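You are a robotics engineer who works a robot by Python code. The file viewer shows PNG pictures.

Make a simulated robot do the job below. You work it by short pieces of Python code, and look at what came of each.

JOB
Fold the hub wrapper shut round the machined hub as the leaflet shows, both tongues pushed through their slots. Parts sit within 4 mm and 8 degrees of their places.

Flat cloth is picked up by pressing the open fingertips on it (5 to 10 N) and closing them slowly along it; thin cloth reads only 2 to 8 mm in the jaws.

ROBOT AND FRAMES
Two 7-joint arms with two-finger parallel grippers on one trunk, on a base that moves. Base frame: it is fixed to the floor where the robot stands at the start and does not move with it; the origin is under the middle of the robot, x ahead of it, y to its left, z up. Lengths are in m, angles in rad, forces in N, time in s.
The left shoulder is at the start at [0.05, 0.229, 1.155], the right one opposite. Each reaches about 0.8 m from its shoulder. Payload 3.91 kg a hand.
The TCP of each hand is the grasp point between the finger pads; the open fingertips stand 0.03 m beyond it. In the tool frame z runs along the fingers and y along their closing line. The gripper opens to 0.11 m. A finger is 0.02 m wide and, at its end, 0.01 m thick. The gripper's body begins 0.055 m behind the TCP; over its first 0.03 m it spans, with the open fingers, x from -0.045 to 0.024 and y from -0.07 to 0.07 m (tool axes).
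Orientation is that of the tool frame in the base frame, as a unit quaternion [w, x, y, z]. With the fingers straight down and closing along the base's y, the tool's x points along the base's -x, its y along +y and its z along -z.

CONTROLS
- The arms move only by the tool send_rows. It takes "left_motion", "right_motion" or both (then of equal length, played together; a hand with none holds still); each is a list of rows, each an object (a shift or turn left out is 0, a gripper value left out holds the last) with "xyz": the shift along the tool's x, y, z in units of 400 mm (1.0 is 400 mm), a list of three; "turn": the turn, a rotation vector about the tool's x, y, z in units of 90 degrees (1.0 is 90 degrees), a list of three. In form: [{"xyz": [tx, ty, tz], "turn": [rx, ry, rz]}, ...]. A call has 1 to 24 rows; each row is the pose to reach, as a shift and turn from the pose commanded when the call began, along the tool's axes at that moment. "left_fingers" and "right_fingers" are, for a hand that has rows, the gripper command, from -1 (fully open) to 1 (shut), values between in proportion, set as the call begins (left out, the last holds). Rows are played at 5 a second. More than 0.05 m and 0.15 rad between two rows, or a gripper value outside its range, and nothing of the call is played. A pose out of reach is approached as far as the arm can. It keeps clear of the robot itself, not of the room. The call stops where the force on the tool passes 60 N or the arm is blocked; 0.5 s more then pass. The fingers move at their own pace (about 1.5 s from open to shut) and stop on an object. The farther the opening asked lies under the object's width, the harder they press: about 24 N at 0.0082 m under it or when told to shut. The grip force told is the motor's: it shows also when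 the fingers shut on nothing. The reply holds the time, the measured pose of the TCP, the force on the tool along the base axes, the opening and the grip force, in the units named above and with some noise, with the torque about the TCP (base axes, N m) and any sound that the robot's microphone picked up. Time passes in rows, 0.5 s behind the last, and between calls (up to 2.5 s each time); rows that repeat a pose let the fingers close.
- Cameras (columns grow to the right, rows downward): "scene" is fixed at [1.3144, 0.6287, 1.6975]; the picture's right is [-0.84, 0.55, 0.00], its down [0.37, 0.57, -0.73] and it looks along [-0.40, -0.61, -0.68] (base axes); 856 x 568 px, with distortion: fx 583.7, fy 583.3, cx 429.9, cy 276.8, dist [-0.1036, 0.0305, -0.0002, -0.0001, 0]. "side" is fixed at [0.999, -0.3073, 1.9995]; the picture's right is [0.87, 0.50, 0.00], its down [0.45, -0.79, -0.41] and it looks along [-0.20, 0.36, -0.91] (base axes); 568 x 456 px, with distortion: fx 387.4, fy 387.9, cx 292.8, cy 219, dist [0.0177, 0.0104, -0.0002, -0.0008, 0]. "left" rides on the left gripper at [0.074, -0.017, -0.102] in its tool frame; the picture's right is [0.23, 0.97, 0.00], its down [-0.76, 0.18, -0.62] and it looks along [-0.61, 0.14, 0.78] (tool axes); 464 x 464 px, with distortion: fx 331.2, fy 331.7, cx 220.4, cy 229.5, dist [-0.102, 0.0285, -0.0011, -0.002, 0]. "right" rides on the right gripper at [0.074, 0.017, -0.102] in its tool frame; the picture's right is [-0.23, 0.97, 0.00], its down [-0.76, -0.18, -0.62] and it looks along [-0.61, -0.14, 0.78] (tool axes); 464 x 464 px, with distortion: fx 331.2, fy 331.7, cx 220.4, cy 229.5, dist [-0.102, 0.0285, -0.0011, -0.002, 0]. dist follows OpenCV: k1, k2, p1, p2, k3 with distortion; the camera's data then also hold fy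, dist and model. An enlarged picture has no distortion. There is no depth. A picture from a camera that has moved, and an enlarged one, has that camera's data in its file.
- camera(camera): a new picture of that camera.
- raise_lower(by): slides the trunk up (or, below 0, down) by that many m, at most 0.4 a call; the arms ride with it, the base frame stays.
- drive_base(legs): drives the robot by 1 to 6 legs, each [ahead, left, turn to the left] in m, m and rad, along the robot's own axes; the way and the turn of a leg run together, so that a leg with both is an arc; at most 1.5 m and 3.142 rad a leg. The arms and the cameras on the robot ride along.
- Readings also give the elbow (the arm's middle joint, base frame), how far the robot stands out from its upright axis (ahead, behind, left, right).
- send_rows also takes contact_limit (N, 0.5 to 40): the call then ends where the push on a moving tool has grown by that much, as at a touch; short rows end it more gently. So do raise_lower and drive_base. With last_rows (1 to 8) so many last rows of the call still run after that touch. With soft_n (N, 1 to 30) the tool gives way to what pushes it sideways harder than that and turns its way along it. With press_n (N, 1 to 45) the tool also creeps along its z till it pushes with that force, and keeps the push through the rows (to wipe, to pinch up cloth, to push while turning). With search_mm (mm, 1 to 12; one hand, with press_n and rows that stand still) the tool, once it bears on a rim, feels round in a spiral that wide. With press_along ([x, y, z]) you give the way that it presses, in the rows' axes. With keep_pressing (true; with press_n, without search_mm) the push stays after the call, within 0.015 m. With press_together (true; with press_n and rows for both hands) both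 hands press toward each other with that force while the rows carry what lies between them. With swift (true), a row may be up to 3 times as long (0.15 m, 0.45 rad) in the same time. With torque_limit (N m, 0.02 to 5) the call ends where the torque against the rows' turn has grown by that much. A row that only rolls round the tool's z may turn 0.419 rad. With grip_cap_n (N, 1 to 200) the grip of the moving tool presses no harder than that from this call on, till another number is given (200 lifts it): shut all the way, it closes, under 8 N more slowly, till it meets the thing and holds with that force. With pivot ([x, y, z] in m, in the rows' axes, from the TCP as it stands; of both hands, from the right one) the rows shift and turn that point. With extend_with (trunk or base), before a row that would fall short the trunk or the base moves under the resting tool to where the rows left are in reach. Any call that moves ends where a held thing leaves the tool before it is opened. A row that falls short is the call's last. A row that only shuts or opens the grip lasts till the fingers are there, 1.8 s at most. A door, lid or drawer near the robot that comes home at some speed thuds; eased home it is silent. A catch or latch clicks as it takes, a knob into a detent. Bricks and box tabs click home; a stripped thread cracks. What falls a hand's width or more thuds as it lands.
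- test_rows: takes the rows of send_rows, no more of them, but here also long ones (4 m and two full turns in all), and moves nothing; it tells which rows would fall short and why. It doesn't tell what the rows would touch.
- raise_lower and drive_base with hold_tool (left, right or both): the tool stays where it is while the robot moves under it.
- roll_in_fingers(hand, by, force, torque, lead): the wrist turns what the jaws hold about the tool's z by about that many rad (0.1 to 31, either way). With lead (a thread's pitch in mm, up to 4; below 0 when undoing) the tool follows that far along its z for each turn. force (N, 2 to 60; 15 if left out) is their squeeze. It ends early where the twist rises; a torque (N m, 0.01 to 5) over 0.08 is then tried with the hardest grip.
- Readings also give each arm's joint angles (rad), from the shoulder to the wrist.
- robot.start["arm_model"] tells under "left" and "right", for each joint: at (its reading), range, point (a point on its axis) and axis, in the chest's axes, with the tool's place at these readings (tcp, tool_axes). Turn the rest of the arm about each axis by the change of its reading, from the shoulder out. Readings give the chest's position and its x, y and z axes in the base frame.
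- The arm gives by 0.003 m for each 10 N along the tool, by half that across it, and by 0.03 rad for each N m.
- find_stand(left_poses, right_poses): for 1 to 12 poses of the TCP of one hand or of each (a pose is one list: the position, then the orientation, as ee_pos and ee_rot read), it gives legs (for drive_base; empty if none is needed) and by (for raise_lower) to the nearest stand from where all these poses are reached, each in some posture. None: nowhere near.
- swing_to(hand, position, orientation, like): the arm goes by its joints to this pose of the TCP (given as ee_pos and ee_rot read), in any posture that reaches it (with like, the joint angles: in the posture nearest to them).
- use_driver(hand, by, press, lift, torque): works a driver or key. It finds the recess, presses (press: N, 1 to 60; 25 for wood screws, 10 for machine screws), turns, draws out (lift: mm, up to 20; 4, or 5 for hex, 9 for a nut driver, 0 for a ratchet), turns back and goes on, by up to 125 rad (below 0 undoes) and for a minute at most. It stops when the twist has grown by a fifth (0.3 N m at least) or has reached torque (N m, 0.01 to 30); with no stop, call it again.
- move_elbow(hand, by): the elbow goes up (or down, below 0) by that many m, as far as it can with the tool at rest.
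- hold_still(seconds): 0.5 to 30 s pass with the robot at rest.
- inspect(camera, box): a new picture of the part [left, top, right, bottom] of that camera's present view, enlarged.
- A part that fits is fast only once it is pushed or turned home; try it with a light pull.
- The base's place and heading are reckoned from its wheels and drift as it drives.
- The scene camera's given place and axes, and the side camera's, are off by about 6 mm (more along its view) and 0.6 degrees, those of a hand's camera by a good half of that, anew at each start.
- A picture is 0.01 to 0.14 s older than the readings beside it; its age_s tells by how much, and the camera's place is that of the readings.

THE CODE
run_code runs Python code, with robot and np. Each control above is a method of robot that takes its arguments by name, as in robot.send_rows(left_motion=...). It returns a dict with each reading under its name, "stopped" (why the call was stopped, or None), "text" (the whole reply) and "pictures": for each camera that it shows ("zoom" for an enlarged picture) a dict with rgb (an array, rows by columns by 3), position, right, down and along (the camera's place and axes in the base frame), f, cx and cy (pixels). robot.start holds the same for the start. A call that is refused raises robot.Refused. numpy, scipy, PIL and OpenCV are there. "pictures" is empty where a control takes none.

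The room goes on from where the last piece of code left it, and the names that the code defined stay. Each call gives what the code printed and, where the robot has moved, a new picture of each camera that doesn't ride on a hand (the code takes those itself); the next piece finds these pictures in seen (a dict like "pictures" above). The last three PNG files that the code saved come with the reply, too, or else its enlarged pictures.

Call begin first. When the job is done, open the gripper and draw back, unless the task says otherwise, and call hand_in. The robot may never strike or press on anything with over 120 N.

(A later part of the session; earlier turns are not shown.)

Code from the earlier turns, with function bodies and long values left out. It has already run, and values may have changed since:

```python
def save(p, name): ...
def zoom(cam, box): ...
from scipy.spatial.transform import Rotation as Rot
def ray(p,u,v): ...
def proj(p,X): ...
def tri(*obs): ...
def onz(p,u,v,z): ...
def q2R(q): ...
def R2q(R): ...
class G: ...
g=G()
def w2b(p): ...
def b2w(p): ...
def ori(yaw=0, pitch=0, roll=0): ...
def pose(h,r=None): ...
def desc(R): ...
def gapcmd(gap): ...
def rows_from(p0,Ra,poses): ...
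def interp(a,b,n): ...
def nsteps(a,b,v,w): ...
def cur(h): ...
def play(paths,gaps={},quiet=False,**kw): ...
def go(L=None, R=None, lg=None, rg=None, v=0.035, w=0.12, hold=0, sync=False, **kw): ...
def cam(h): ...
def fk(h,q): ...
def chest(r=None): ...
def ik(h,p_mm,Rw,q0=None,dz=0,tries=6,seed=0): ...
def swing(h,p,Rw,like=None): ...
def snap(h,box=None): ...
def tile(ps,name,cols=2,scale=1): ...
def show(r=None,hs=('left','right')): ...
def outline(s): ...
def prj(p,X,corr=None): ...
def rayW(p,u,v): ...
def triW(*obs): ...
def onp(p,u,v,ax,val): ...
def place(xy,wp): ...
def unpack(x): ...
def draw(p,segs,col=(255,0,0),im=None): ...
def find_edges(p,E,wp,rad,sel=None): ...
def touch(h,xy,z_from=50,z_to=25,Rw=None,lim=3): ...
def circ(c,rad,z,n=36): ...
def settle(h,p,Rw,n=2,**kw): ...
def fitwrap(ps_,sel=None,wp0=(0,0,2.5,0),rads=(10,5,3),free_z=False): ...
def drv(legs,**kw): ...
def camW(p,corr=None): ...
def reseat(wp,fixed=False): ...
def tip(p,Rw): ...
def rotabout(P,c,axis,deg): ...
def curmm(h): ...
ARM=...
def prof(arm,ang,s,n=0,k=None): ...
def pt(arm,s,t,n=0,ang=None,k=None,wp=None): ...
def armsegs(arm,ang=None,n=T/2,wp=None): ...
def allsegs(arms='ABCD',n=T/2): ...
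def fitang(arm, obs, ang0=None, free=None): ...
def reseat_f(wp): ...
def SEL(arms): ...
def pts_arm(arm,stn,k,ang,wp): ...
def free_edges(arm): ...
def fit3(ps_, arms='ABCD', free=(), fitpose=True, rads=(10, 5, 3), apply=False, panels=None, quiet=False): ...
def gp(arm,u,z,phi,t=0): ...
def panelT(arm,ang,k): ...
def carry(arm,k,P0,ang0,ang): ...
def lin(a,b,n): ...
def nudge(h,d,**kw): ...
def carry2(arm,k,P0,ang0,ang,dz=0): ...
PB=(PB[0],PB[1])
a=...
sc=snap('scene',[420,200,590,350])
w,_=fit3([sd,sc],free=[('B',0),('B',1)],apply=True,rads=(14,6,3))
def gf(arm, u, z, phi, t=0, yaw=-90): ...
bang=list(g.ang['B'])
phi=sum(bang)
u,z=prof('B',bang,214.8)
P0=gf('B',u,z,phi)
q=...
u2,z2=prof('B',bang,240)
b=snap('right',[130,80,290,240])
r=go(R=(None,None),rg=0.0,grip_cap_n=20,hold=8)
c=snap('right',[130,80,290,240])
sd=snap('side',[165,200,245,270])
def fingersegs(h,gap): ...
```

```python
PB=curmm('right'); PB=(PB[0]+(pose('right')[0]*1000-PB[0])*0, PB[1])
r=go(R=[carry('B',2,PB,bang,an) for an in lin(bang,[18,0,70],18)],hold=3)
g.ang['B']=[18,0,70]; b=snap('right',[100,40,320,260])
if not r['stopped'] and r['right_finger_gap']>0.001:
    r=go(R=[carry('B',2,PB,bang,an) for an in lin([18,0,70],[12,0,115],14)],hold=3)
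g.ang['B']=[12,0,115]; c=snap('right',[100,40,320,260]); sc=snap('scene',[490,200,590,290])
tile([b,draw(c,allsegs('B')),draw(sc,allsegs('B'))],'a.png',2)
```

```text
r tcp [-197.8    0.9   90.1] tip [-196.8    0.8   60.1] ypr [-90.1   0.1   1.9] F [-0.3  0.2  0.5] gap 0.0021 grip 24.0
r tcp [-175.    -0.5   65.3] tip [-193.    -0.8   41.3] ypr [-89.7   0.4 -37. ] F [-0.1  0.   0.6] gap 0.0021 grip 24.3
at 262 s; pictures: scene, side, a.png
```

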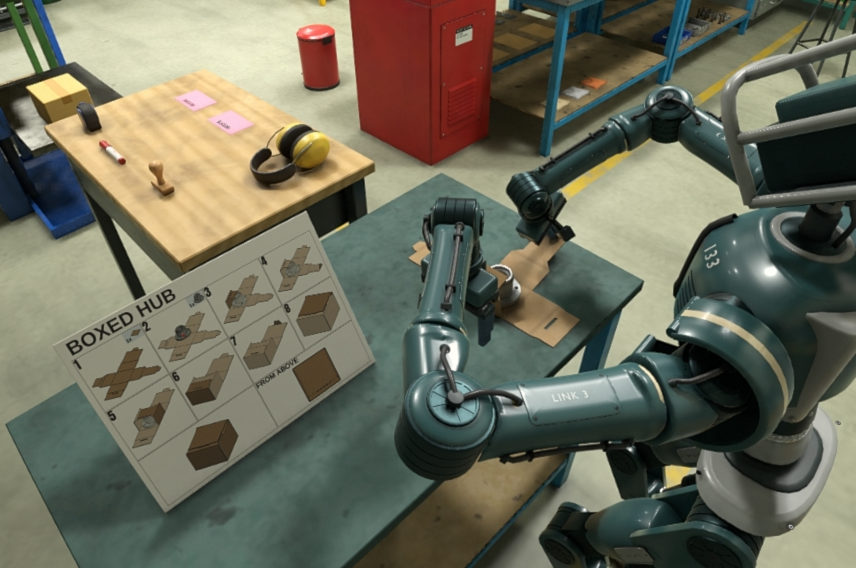

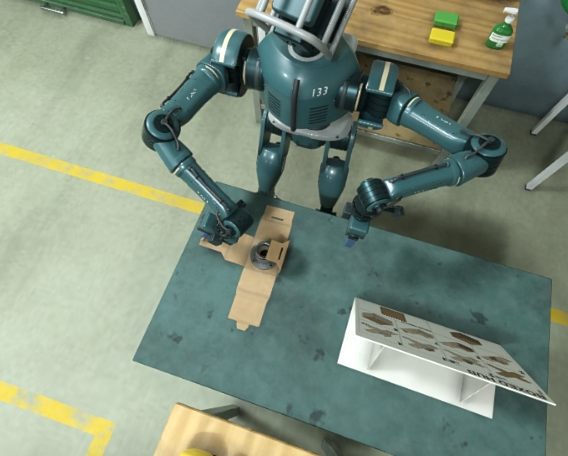

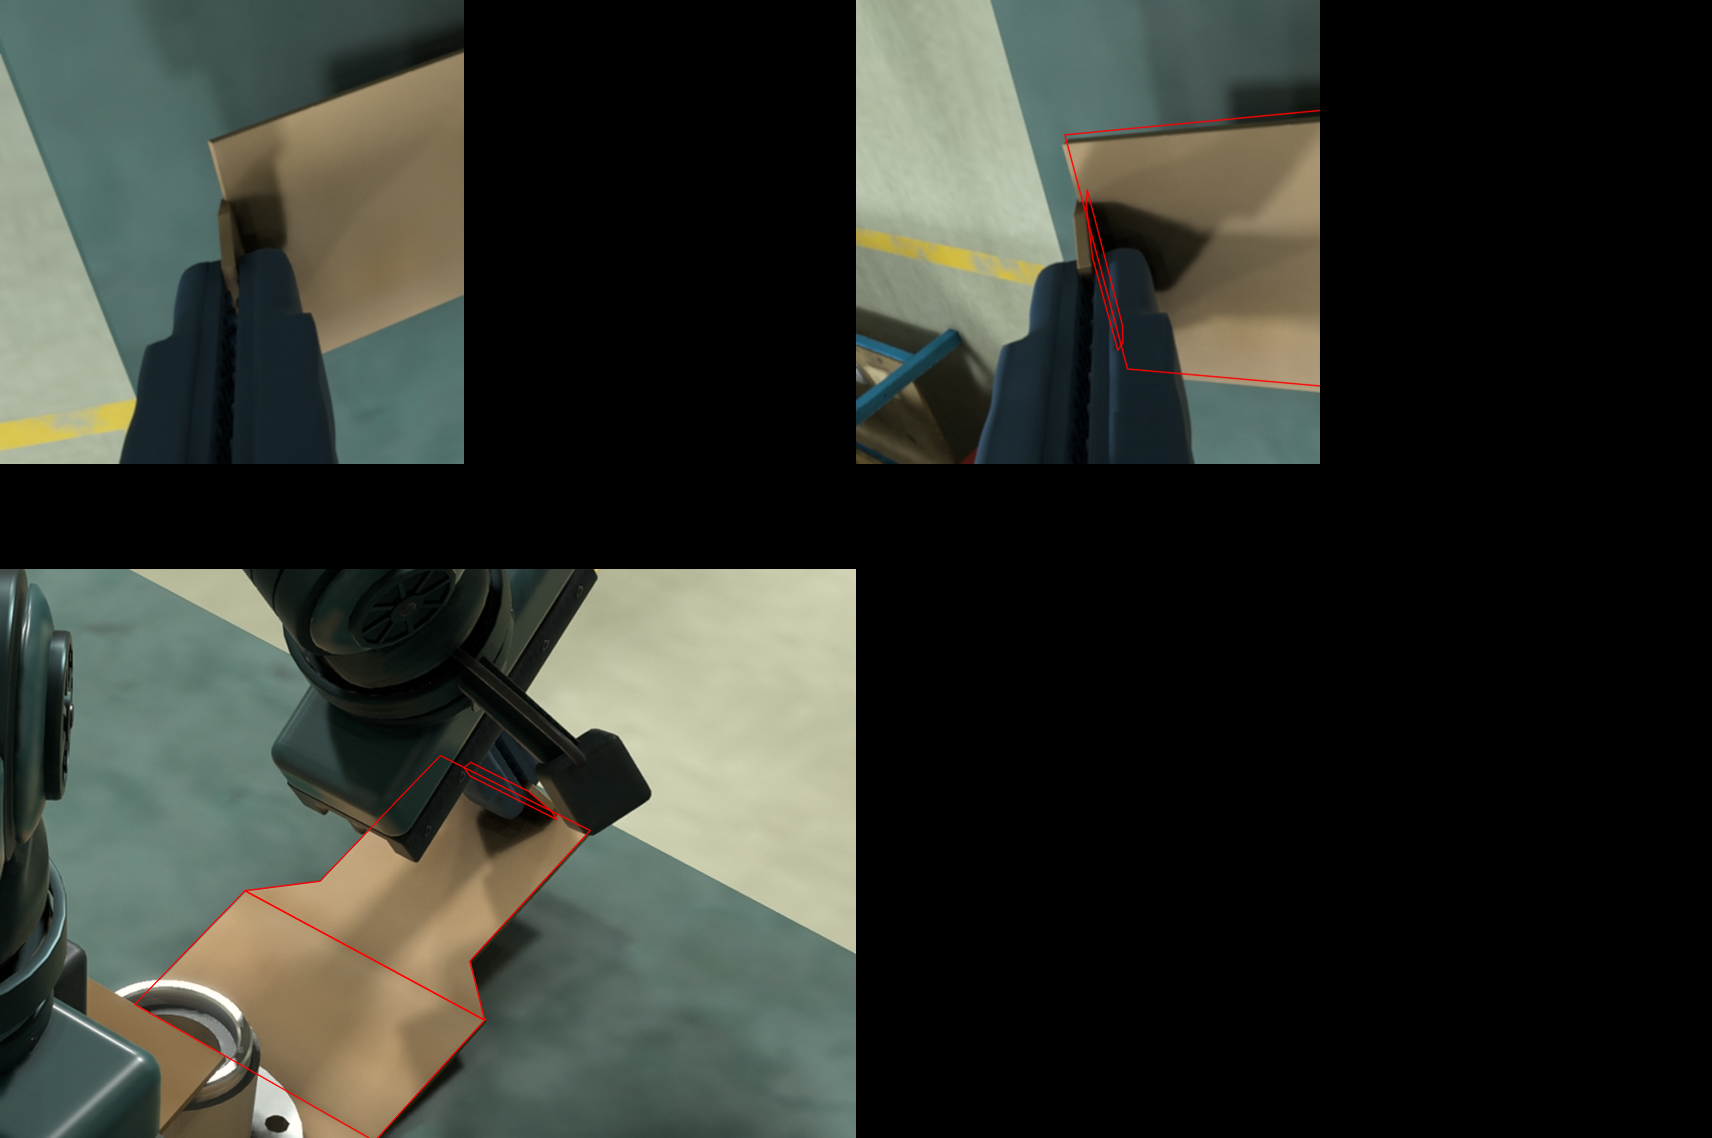

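```python
r=go(R=[carry('B',2,PB,bang,an) for an in lin([12,0,115],[10,0,130],6)],hold=3)
g.ang['B']=[10,0,130]; c=snap('right',[100,40,320,260])
r=go(R=[carry('B',2,PB,bang,an) for an in lin([10,0,130],[24,1,92],12)],hold=2)
r=go(R=(None,None),rg=0.03,hold=5)
g.ang['B']=[24,1,90]; b=snap('right',[100,40,320,260])
p,Rw=curmm('right')
r=go(R=(p+Rw.apply([0,0,-25]),Rw),v=0.008,hold=2)
d_=snap('right',[100,0,360,260]); sd=snap('side',[165,200,285,300]); sc=snap('scene',[490,200,590,290])
w,_=fit3([sd,sc],free=[('B',0),('B',1),('B',2)],apply=True,rads=(10,5,3))
tile([c,draw(b,allsegs('B')),draw(sd,allsegs('B')),draw(sc,allsegs('B'))],'a.png',2)
```

```text
r tcp [-170.     0.8   53.7] tip [-193.     0.7   34.4] ypr [-89.9   0.2 -49.9] F [ 0.1 -0.3  0.6] gap 0.0021 grip 23.5
r tcp [-169.7    0.4  102.8] tip [-183.3    0.3   76.1] ypr [-89.8   0.3 -27. ] F [ 0.6 -0.4 -0.1] gap 0.0021 grip 23.8
r tcp [-169.7    0.4  102.8] tip [-183.3    0.2   76.1] ypr [-89.8   0.3 -26.9] F [ 0.   0.  -0.2] gap 0.0299 grip 0.1
r tcp [-158.7   -0.3  124.3] tip [-172.3   -0.5   97.6] ypr [-89.8   0.3 -26.9] F [-0.2  0.2  0.1] gap 0.0299 grip 0.0
fit wp [-0.2  0.4 -3.7] {'B': [21.6, 1.0, 81.1]} n 234 res 0.31
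at 270 s; pictures: scene, side, a.png
```

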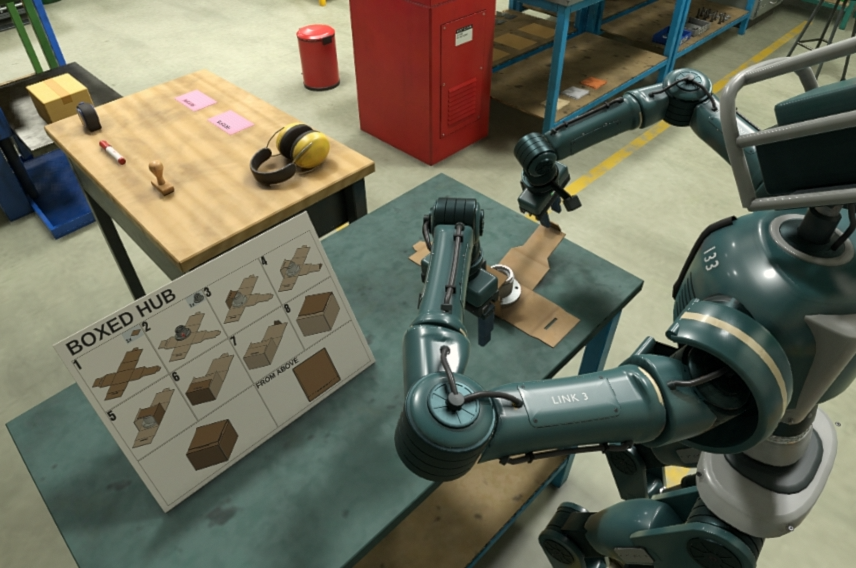

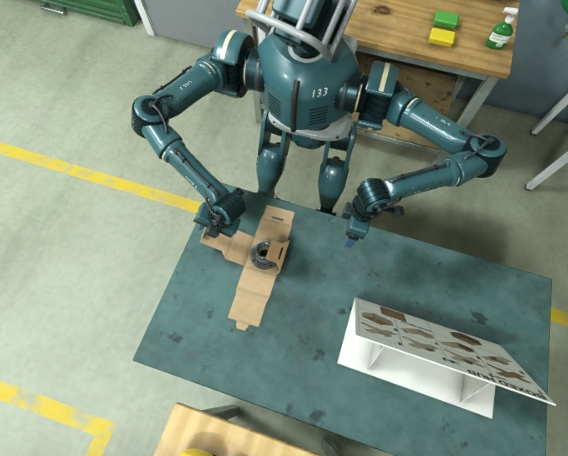

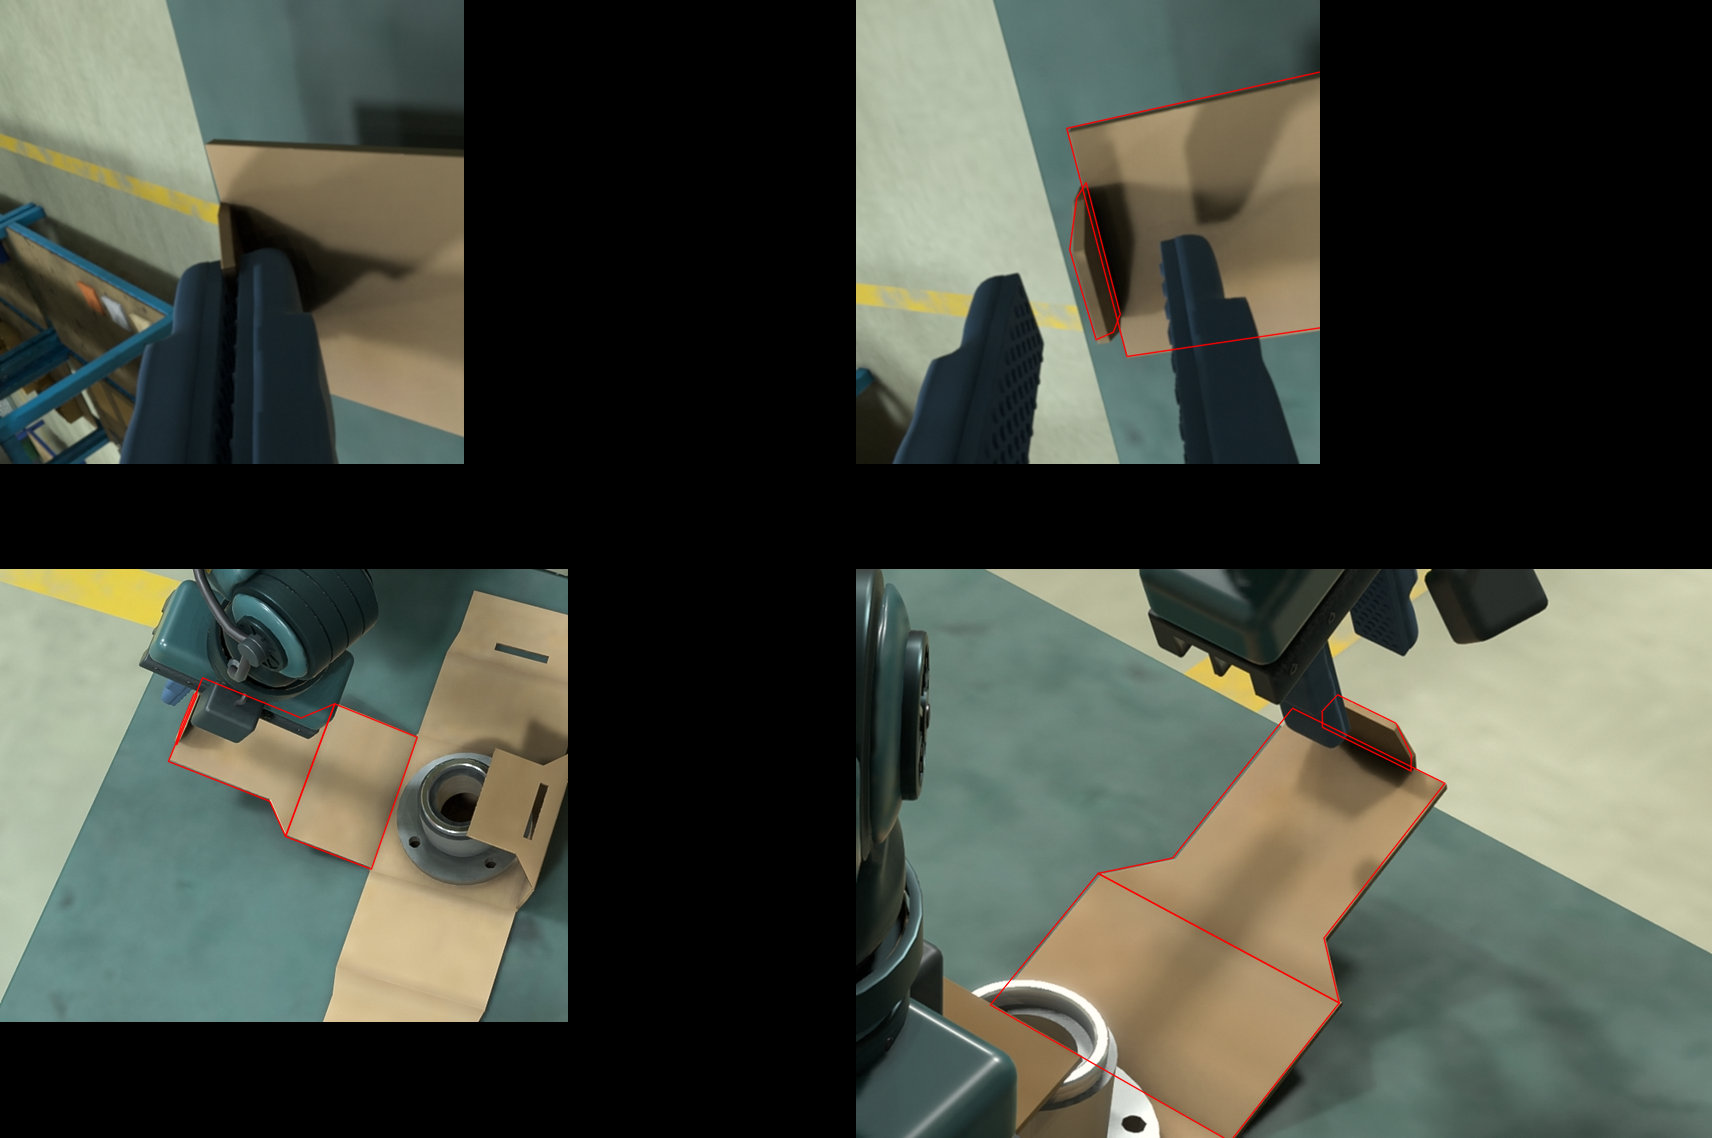

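```python
r=go(R=tip([-200,-25,115],ori(-90,0)),rg=0.11,hold=4)
def zoomat(cam_,X,half):
    p=snap(cam_); u=prj(p,X)[0]; Hh,Ww=p['rgb'].shape[:2]
    hx=half*Ww/Hh; x0=np.clip(u[0]-hx,0,Ww-2*hx); y0=np.clip(u[1]-half,0,Hh-2*half)
    return snap(cam_,[int(x0),int(y0),int(x0+2*hx),int(y0+2*half)])
X=pt('B',205,0)
v1=zoomat('right',X,75)
r=go(R=tip([-170,0,115],ori(0,10)),hold=4); v2=zoomat('right',X,75)
v3=zoomat('scene',X,30)
fit3([v1],'B',free=[('B',2)],rads=(12,6,3));fit3([v2],'B',free=[('B',2)],rads=(12,6,3))
tile([v1,v2],'a.png',2,2); save(v3,'b.png')
```

```text
r tcp [-200.2  -25.3  145.6] tip [-200.1  -25.5  115.6] ypr [-89.9   0.4   0.2] F [0.2 0.2 0.4] gap 0.1098 grip 0.0
r tcp [-174.7    1.6  144.3] tip [-169.5    1.4  114.8] ypr [ 0.3 10.  -0.4] F [ 0.2 -0.  -0.2] gap 0.1098 grip 0.0
fit wp [-0.6  0.5 -0.2] {'B': [21.6, 1.0, 92.8]} n 20 res 0.23
fit wp [ 0.4 -0.8  2.2] {'B': [21.6, 1.0, 90.2]} n 36 res 0.24
at 276 s; pictures: scene, side, a.png, b.png
```

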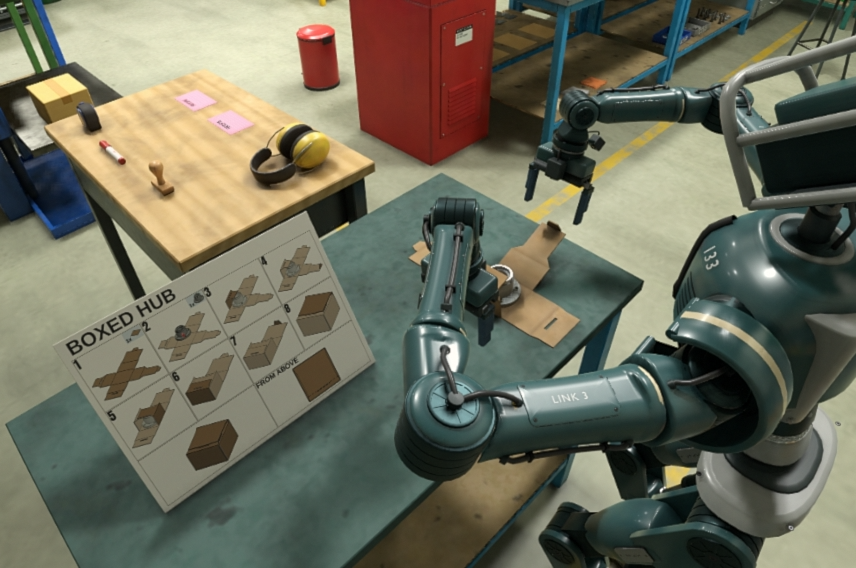

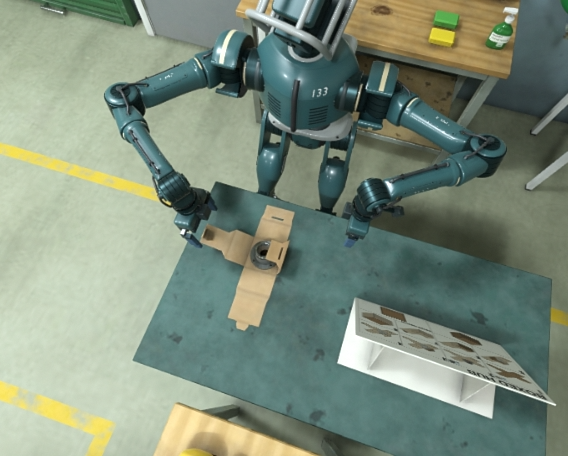

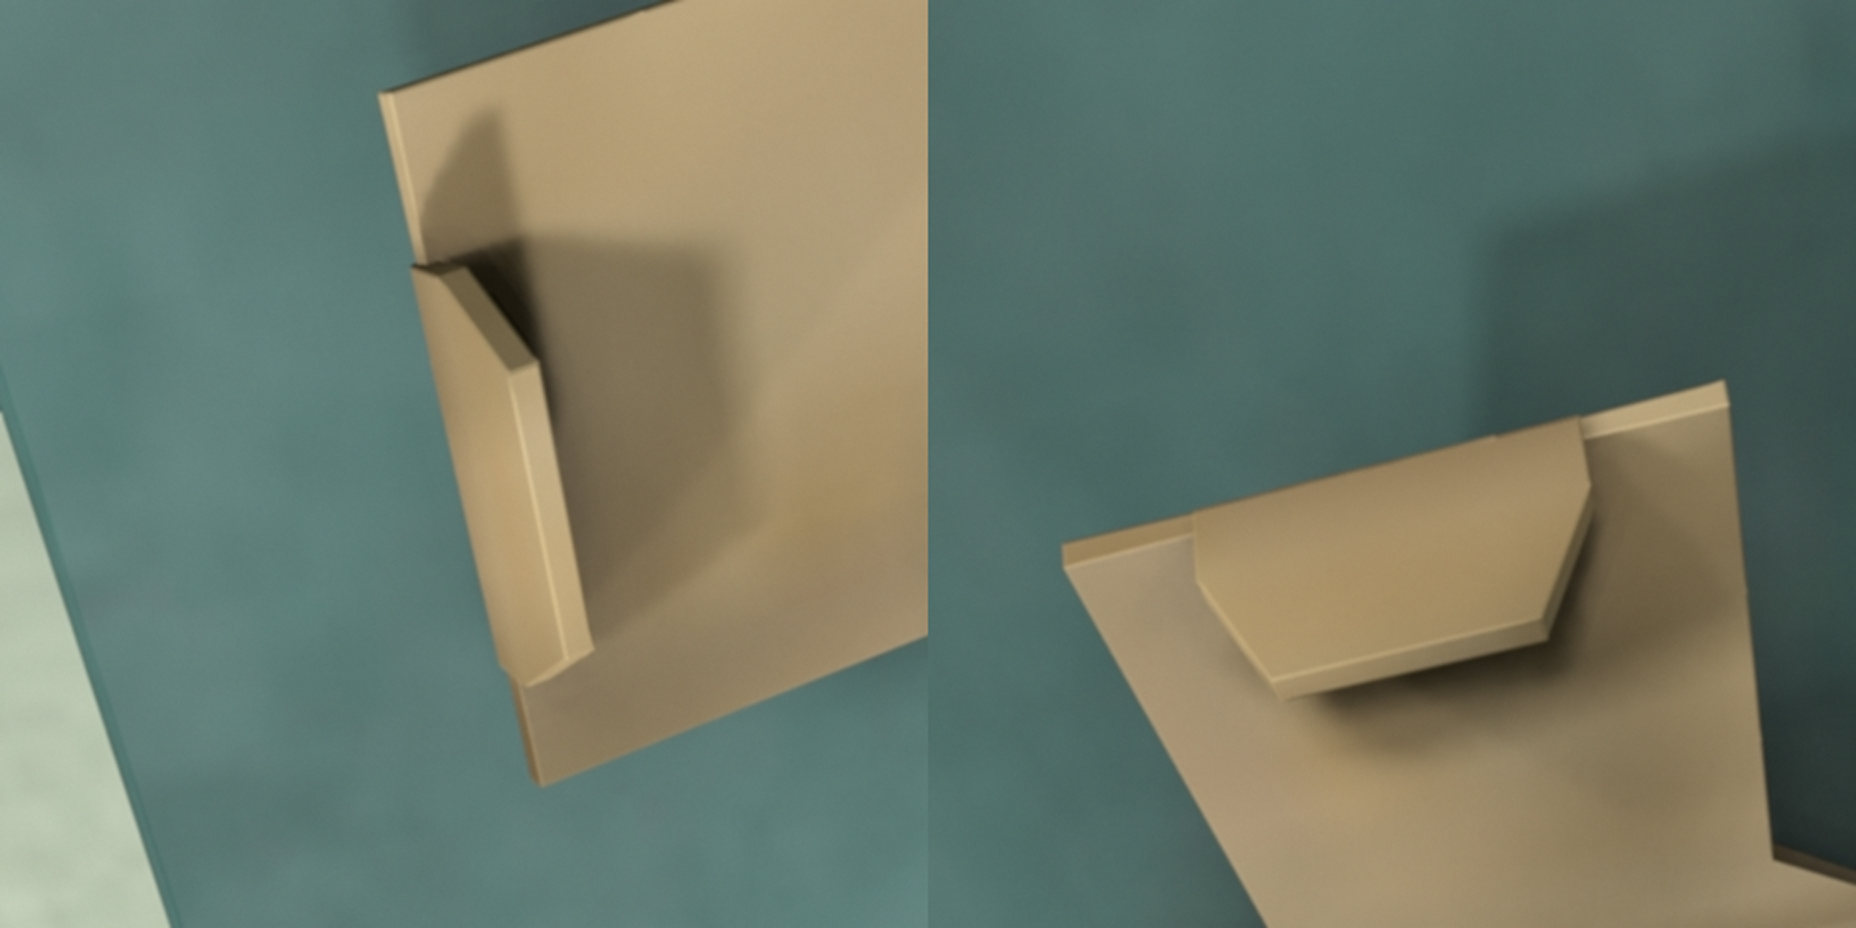

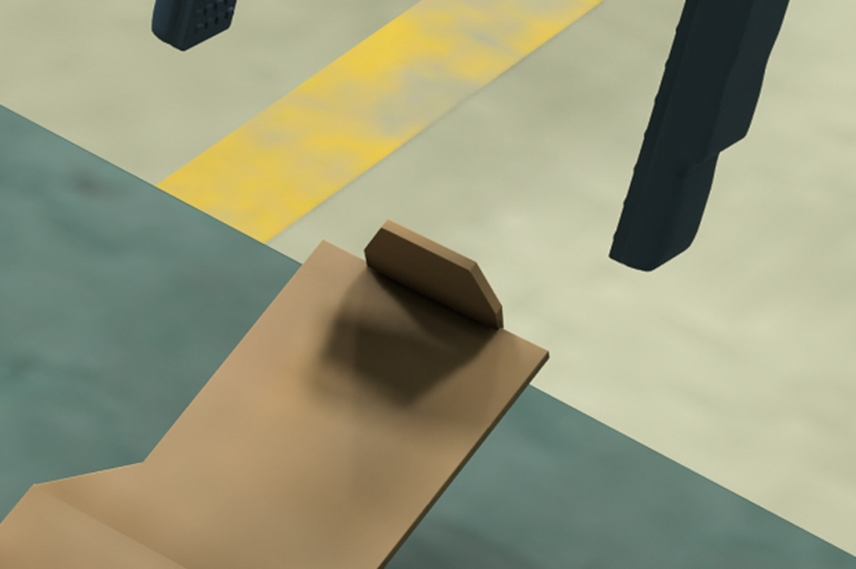

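```python
g.ang['B']=[21.6,1.0,91]; bang=list(g.ang['B'])
u,z=prof('B',bang,172); u2,z2=prof('B',bang,215)
r=go(R=[gp('B',u2+25,z2+45,50),gp('B',u2,z2,24)],rg=0.085,hold=3)
r=go(R=gp('B',u,z,24),v=0.008,hold=4)
b=snap('right',[60,20,400,300]); w,_=fit3([b],'B',rads=(10,5,3)); print(r['right_joint angles'])
tile([draw(b,allsegs('B',n=-1.25))],'a.png',1,2)
```

```text
r tcp [-215.     0.2   82.1] tip [-187.6    0.3   69.8] ypr [ 1.1 65.8 -1. ] F [-0.2  0.1  0.2] gap 0.085 grip 0.0
r tcp [-191.6   -0.1   59.6] tip [-164.2   -0.1   47.3] ypr [ 0.9 65.8 -0.8] F [-0.2 -0.1  0. ] gap 0.085 grip 0.0
fit wp [ -3.7  -2.  -21.5] {} n 16 res 0.56
[1.089, 0.958, -1.372, 1.428, 2.539, -1.056, -1.614]
at 280 s; pictures: scene, side, a.png
```

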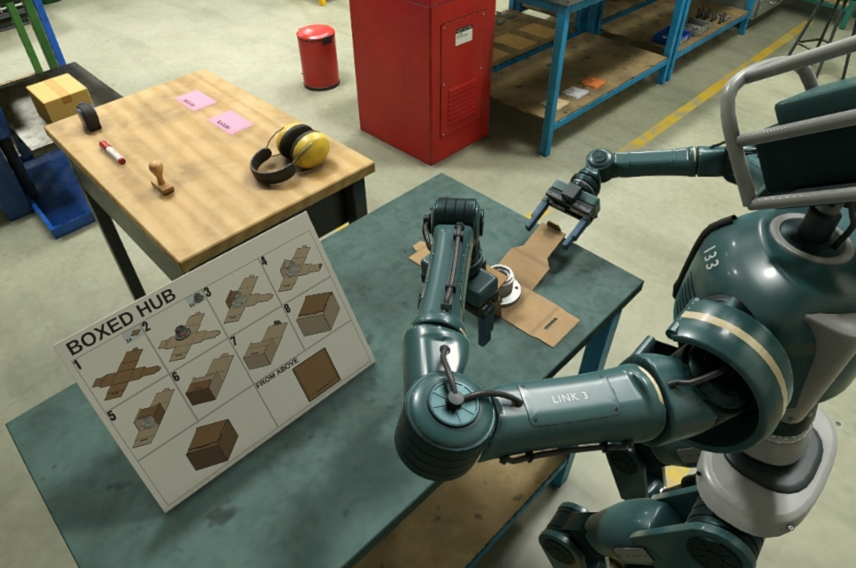

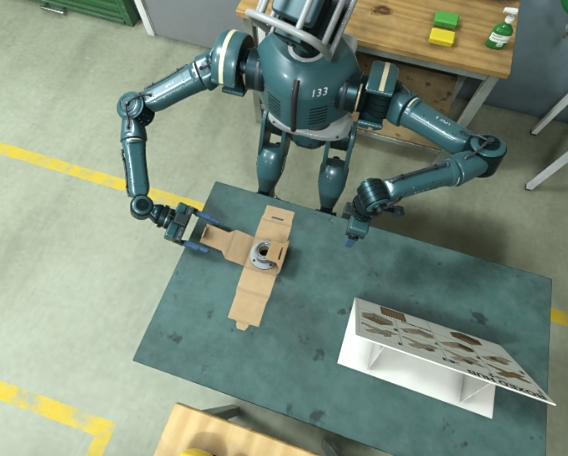

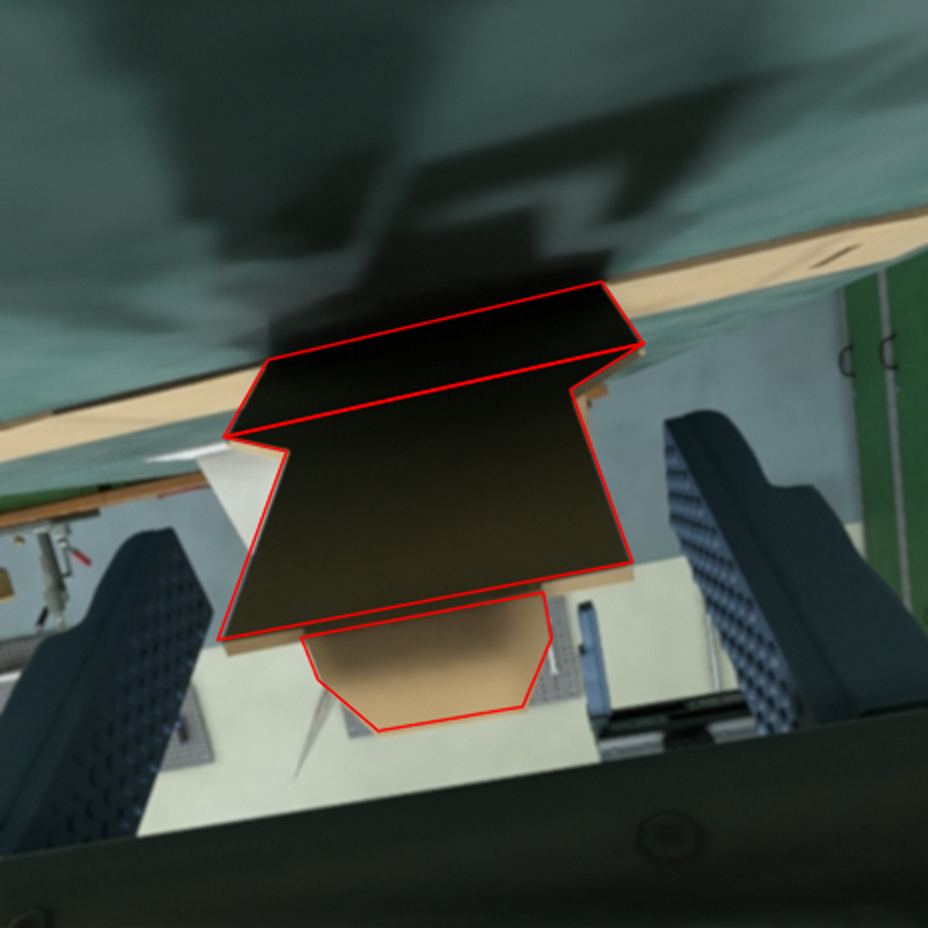

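```python
r=go(R=(None,None),rg=0.0,grip_cap_n=14,hold=8)
PB=curmm('right')
r=go(R=[carry('B',1,PB,bang,an) for an in lin(bang,[18,60,91],20)],hold=3)
if not r['stopped']:
    r=go(R=[carry('B',1,PB,bang,an) for an in lin([18,60,91],[13,105,91],15)],hold=3)
g.ang['B']=[13,105,91]
b=snap('right'); sd=snap('side',[190,200,310,300]); sc=snap('scene',[450,210,590,330])
tile([draw(b,allsegs('B',n=-1.25)),draw(sd,allsegs()),draw(sc,allsegs())],'a.png',2)
```

```text
r tcp [-191.9   -0.1   59.3] tip [-164.5   -0.1   47.1] ypr [ 0.2 66.1 -0.1] F [-0. -0.  0.] gap 0.0613 grip 13.6
r tcp [-128.9    1.1  110.3] tip [-123.5    1.1   80.8] ypr [ 0.2 10.4 -0.1] F [-2.6  0.3  2.2] gap 0.0613 grip 14.3
r tcp [-69.2   1.6  93.3] tip [-84.1   1.6  67.3] ypr [ -0.3 -29.7  -0.2] F [-1.6 -2.3  1.8] gap 0.0613 grip 13.6
at 292 s; pictures: scene, side, a.png
```

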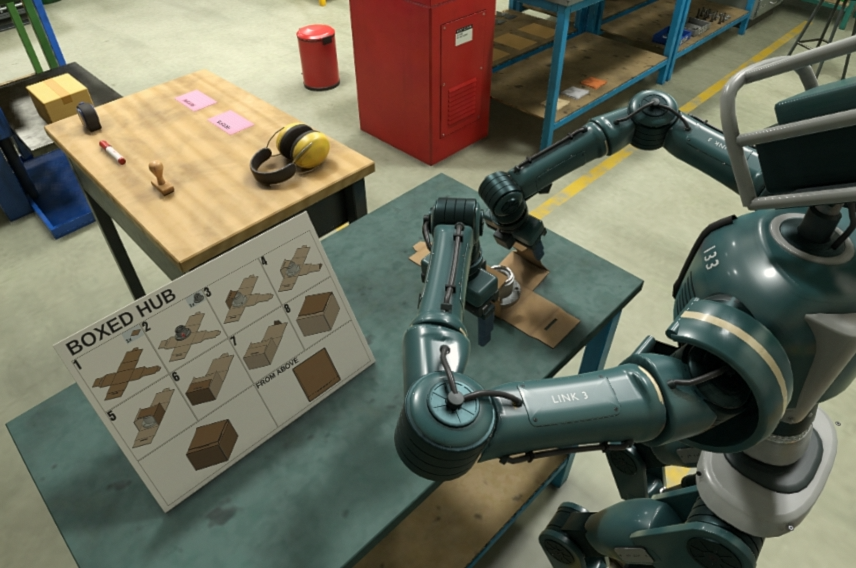

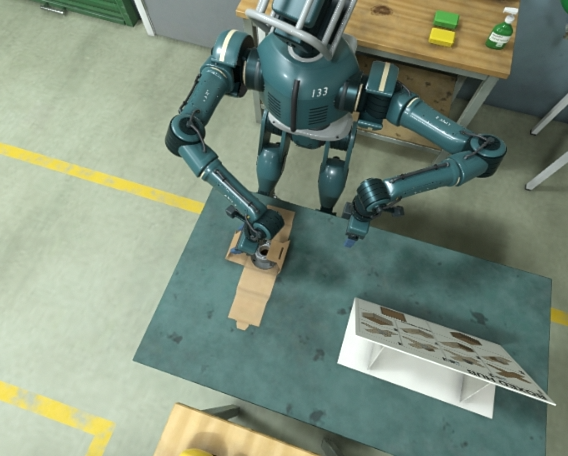

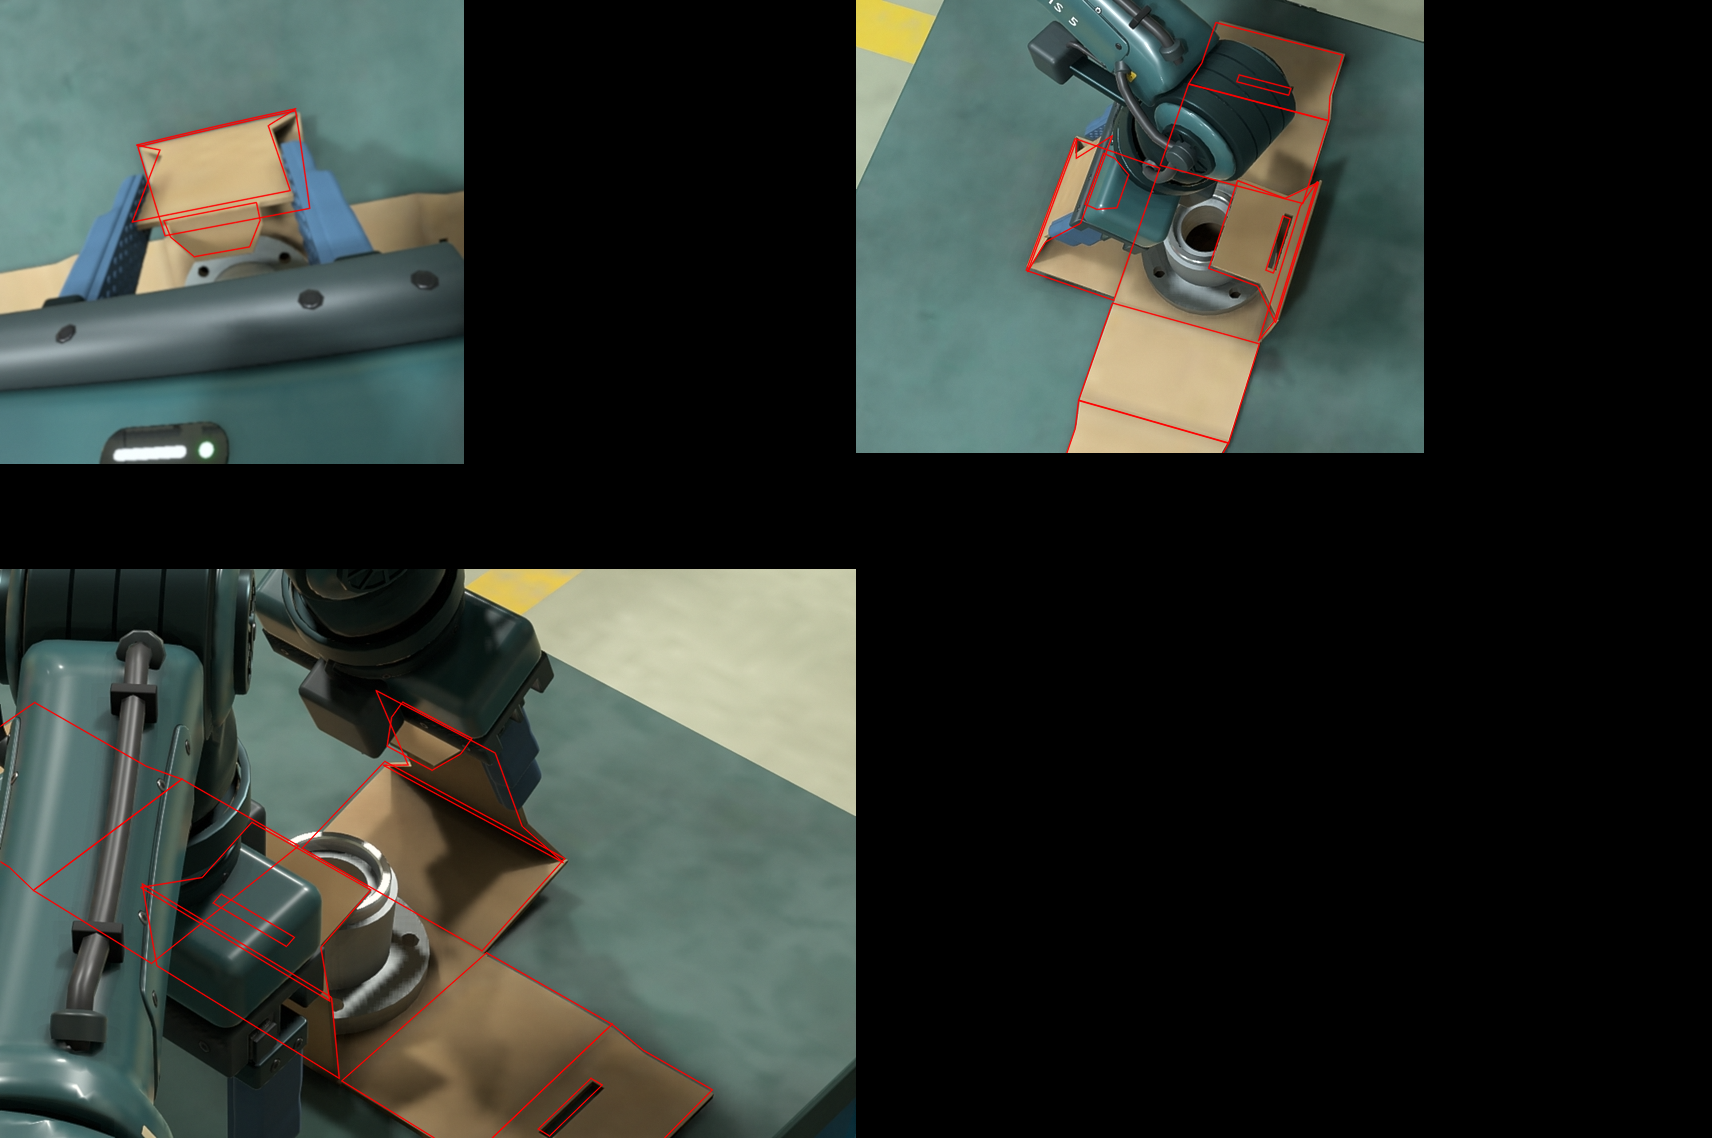

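```python
go(L=gp('A',320,170,90,170),quiet=True)
r=go(R=[carry('B',1,PB,bang,an) for an in lin([13,105,91],[11,119,91],6)],hold=3)
r=go(R=[carry('B',1,PB,bang,an) for an in lin([11,119,91],[25,80,91],10)+lin([25,80,91],[55,68,91],12)],hold=2)
r=go(R=[carry('B',1,PB,bang,an) for an in lin([55,68,91],[88,60,91],14)],hold=3)
g.ang['B']=[88,60,91]; sc1=snap('scene',[440,220,570,330])
r=go(R=[carry('B',1,PB,bang,an) for an in lin([88,60,91],[56,77,91],10)],hold=2)
r=go(R=(None,None),rg=0.09,hold=5)
p,Rw=curmm('right')
r=go(R=[(p+Rw.apply([0,0,-45]),Rw),gp('B',70,175,90),gp('B',110,150,50)],hold=3)
o1=draw(sc1,allsegs())
g.ang['B']=[55,78,91]
b=snap('right'); sd=snap('side',[190,200,310,300]); sc=snap('scene',[440,220,570,330])
w,_=fit3([sd,sc],free=[('B',0),('B',1)],apply=True,rads=(12,6,3))
reseat_f([w[0],w[1],0,w[2]]); reseat([w[0],w[1],0,w[2]])
tile([draw(b,allsegs('B',n=-1.25)),draw(sd,allsegs()),o1,draw(sc,allsegs())],'a.png',2)
```

```text
r tcp [-54.7   1.7  81.5] tip [-74.5   1.7  59. ] ypr [  0.  -41.5  -0. ] F [-0.6 -1.2  1.5] gap 0.0613 grip 13.4
r tcp [-38.2   1.5 126. ] tip [-55.1   1.5 101.2] ypr [  0.2 -34.2  -0. ] F [-0.3  0.7 -1.6] gap 0.0613 grip 13.6
r tcp [ -1.1   2.5 119.1] tip [-24.1   2.3  99.9] ypr [ -0.  -50.2  -0.4] F [-1.2 -2.  -1.6] gap 0.0613 grip 13.5
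  >> right hand out of reach, approached as far as the arm can: row 10 (row 10: joint 2, 6 at its end (1 is at the shoulder); short by 0.007 m and 0.035 rad)
r tcp [ -1.    2.7 119. ] tip [-24.1   2.5  99.8] ypr [  0.  -50.3  -0.4] F [-1.2 -2.2 -1.2] gap 0.0613 grip 13.5
  >> right hand out of reach, approached as far as the arm can: row 1 (row 1: joint 2, 6 at its end (1 is at the shoulder); short by 0.01 m and 0.07 rad)
r tcp [ -1.7   3.1 119.6] tip [-24.8   2.8 100.4] ypr [  0.1 -50.3  -0.5] F [-0.1 -0.2 -0. ] gap 0.0901 grip 0.1
r tcp [ -0.1   3.2 121.2] tip [-23.2   3.  102. ] ypr [  0.  -50.3  -0.4] F [ 0.1 -1.3  0.1] gap 0.0901 grip 0.0
  >> right hand out of reach, approached as far as the arm can: row 1 (row 1: joint 2, 6 at its end (1 is at the shoulder); short by 0.02 m and 0.0 rad)
fit wp [1.  2.4 4.3] {'B': [42.4, 98.4, 91.0]} n 161 res 0.34
at 305 s; pictures: scene, side, a.png
```

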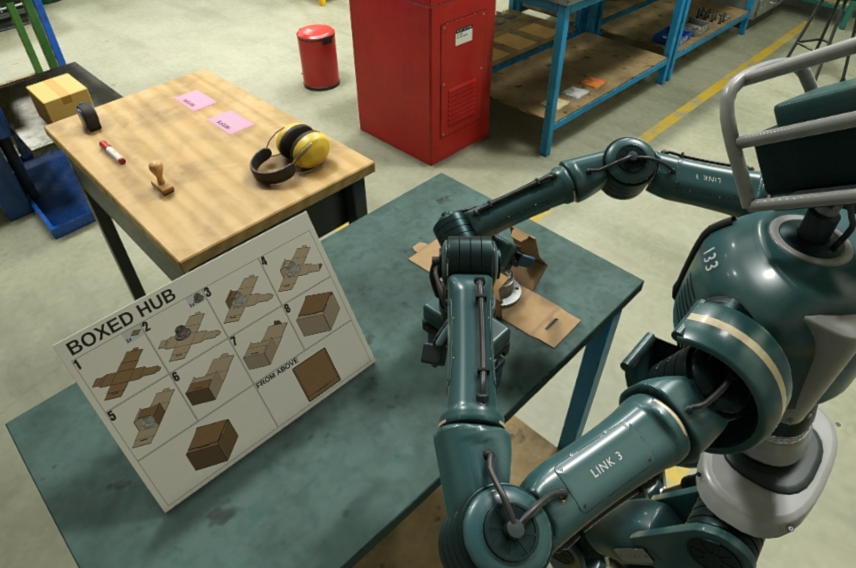

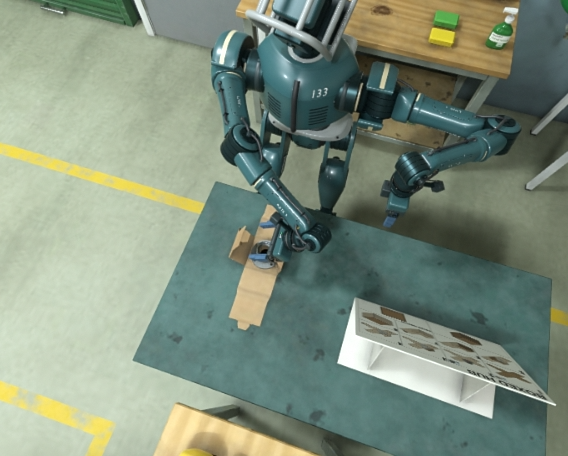

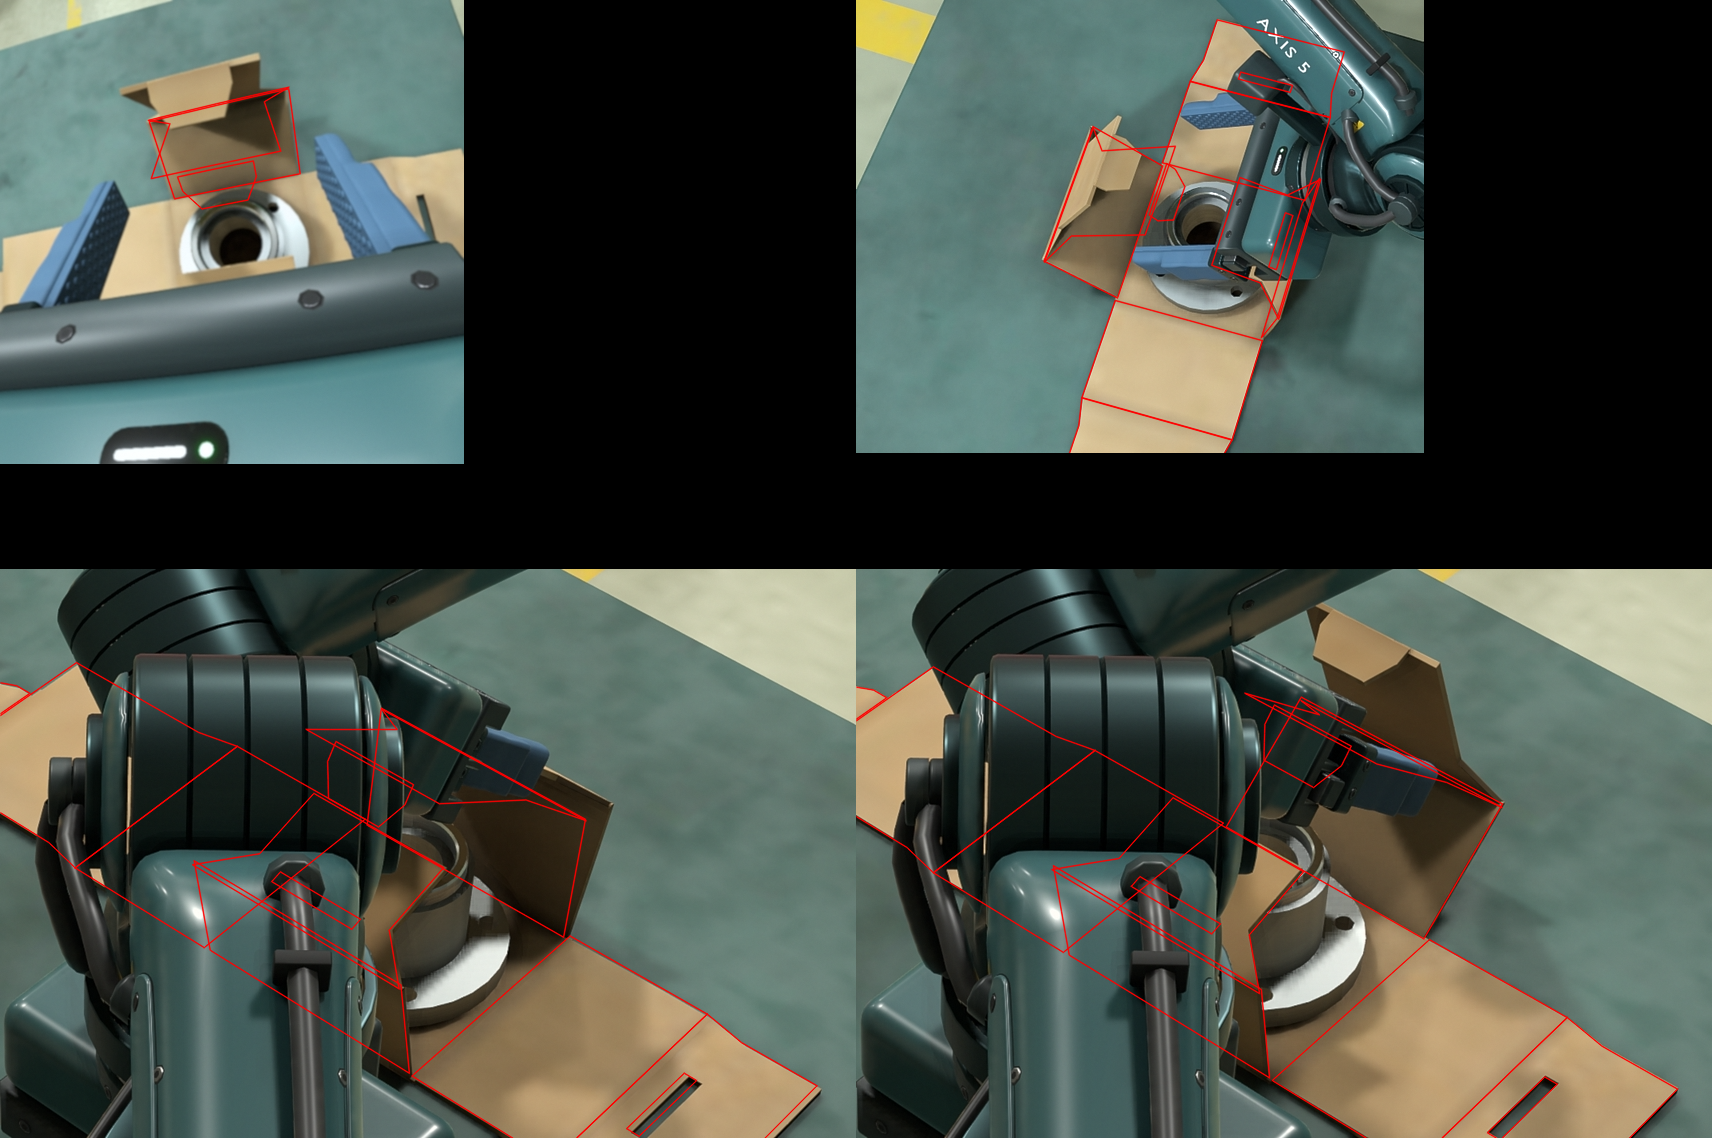

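```python
r=go(R=[gp('B',10,125,125),gp('B',10,165,100),gp('B',70,175,90),gp('B',130,160,50)],hold=3,sync=True)
g.ang['B']=[42,70,91]
b=snap('right'); sd=snap('side',[190,200,310,300]); sc=snap('scene',[440,220,570,330])
w,_=fit3([sd,sc],free=[('B',0),('B',1)],apply=True,rads=(20,12,6,3))
reseat_f([w[0],w[1],0,w[2]]); reseat([w[0],w[1],0,w[2]]); fit3([b])
tile([draw(b,allsegs(n=-1.25)),draw(sd,allsegs()),draw(sc,allsegs())],'a.png',2); print(r['right_joint angles'])
```

```text
r tcp [-151.2    0.4  183.2] tip [-131.8    0.2  160.3] ypr [ 0.2 40.3 -0.6] F [-0.2 -0.1  0.1] gap 0.0901 grip 0.0
fit wp [-0.   0.2 -0.4] {'B': [42.4, 70.8, 91.0]} n 278 res 0.36
fit wp [-0.4 -0.9 -1.2] {} n 137 res 0.33
[1.599, 0.897, -1.503, 1.665, 2.121, -1.178, -0.894]
at 308 s; pictures: scene, side, a.png
```

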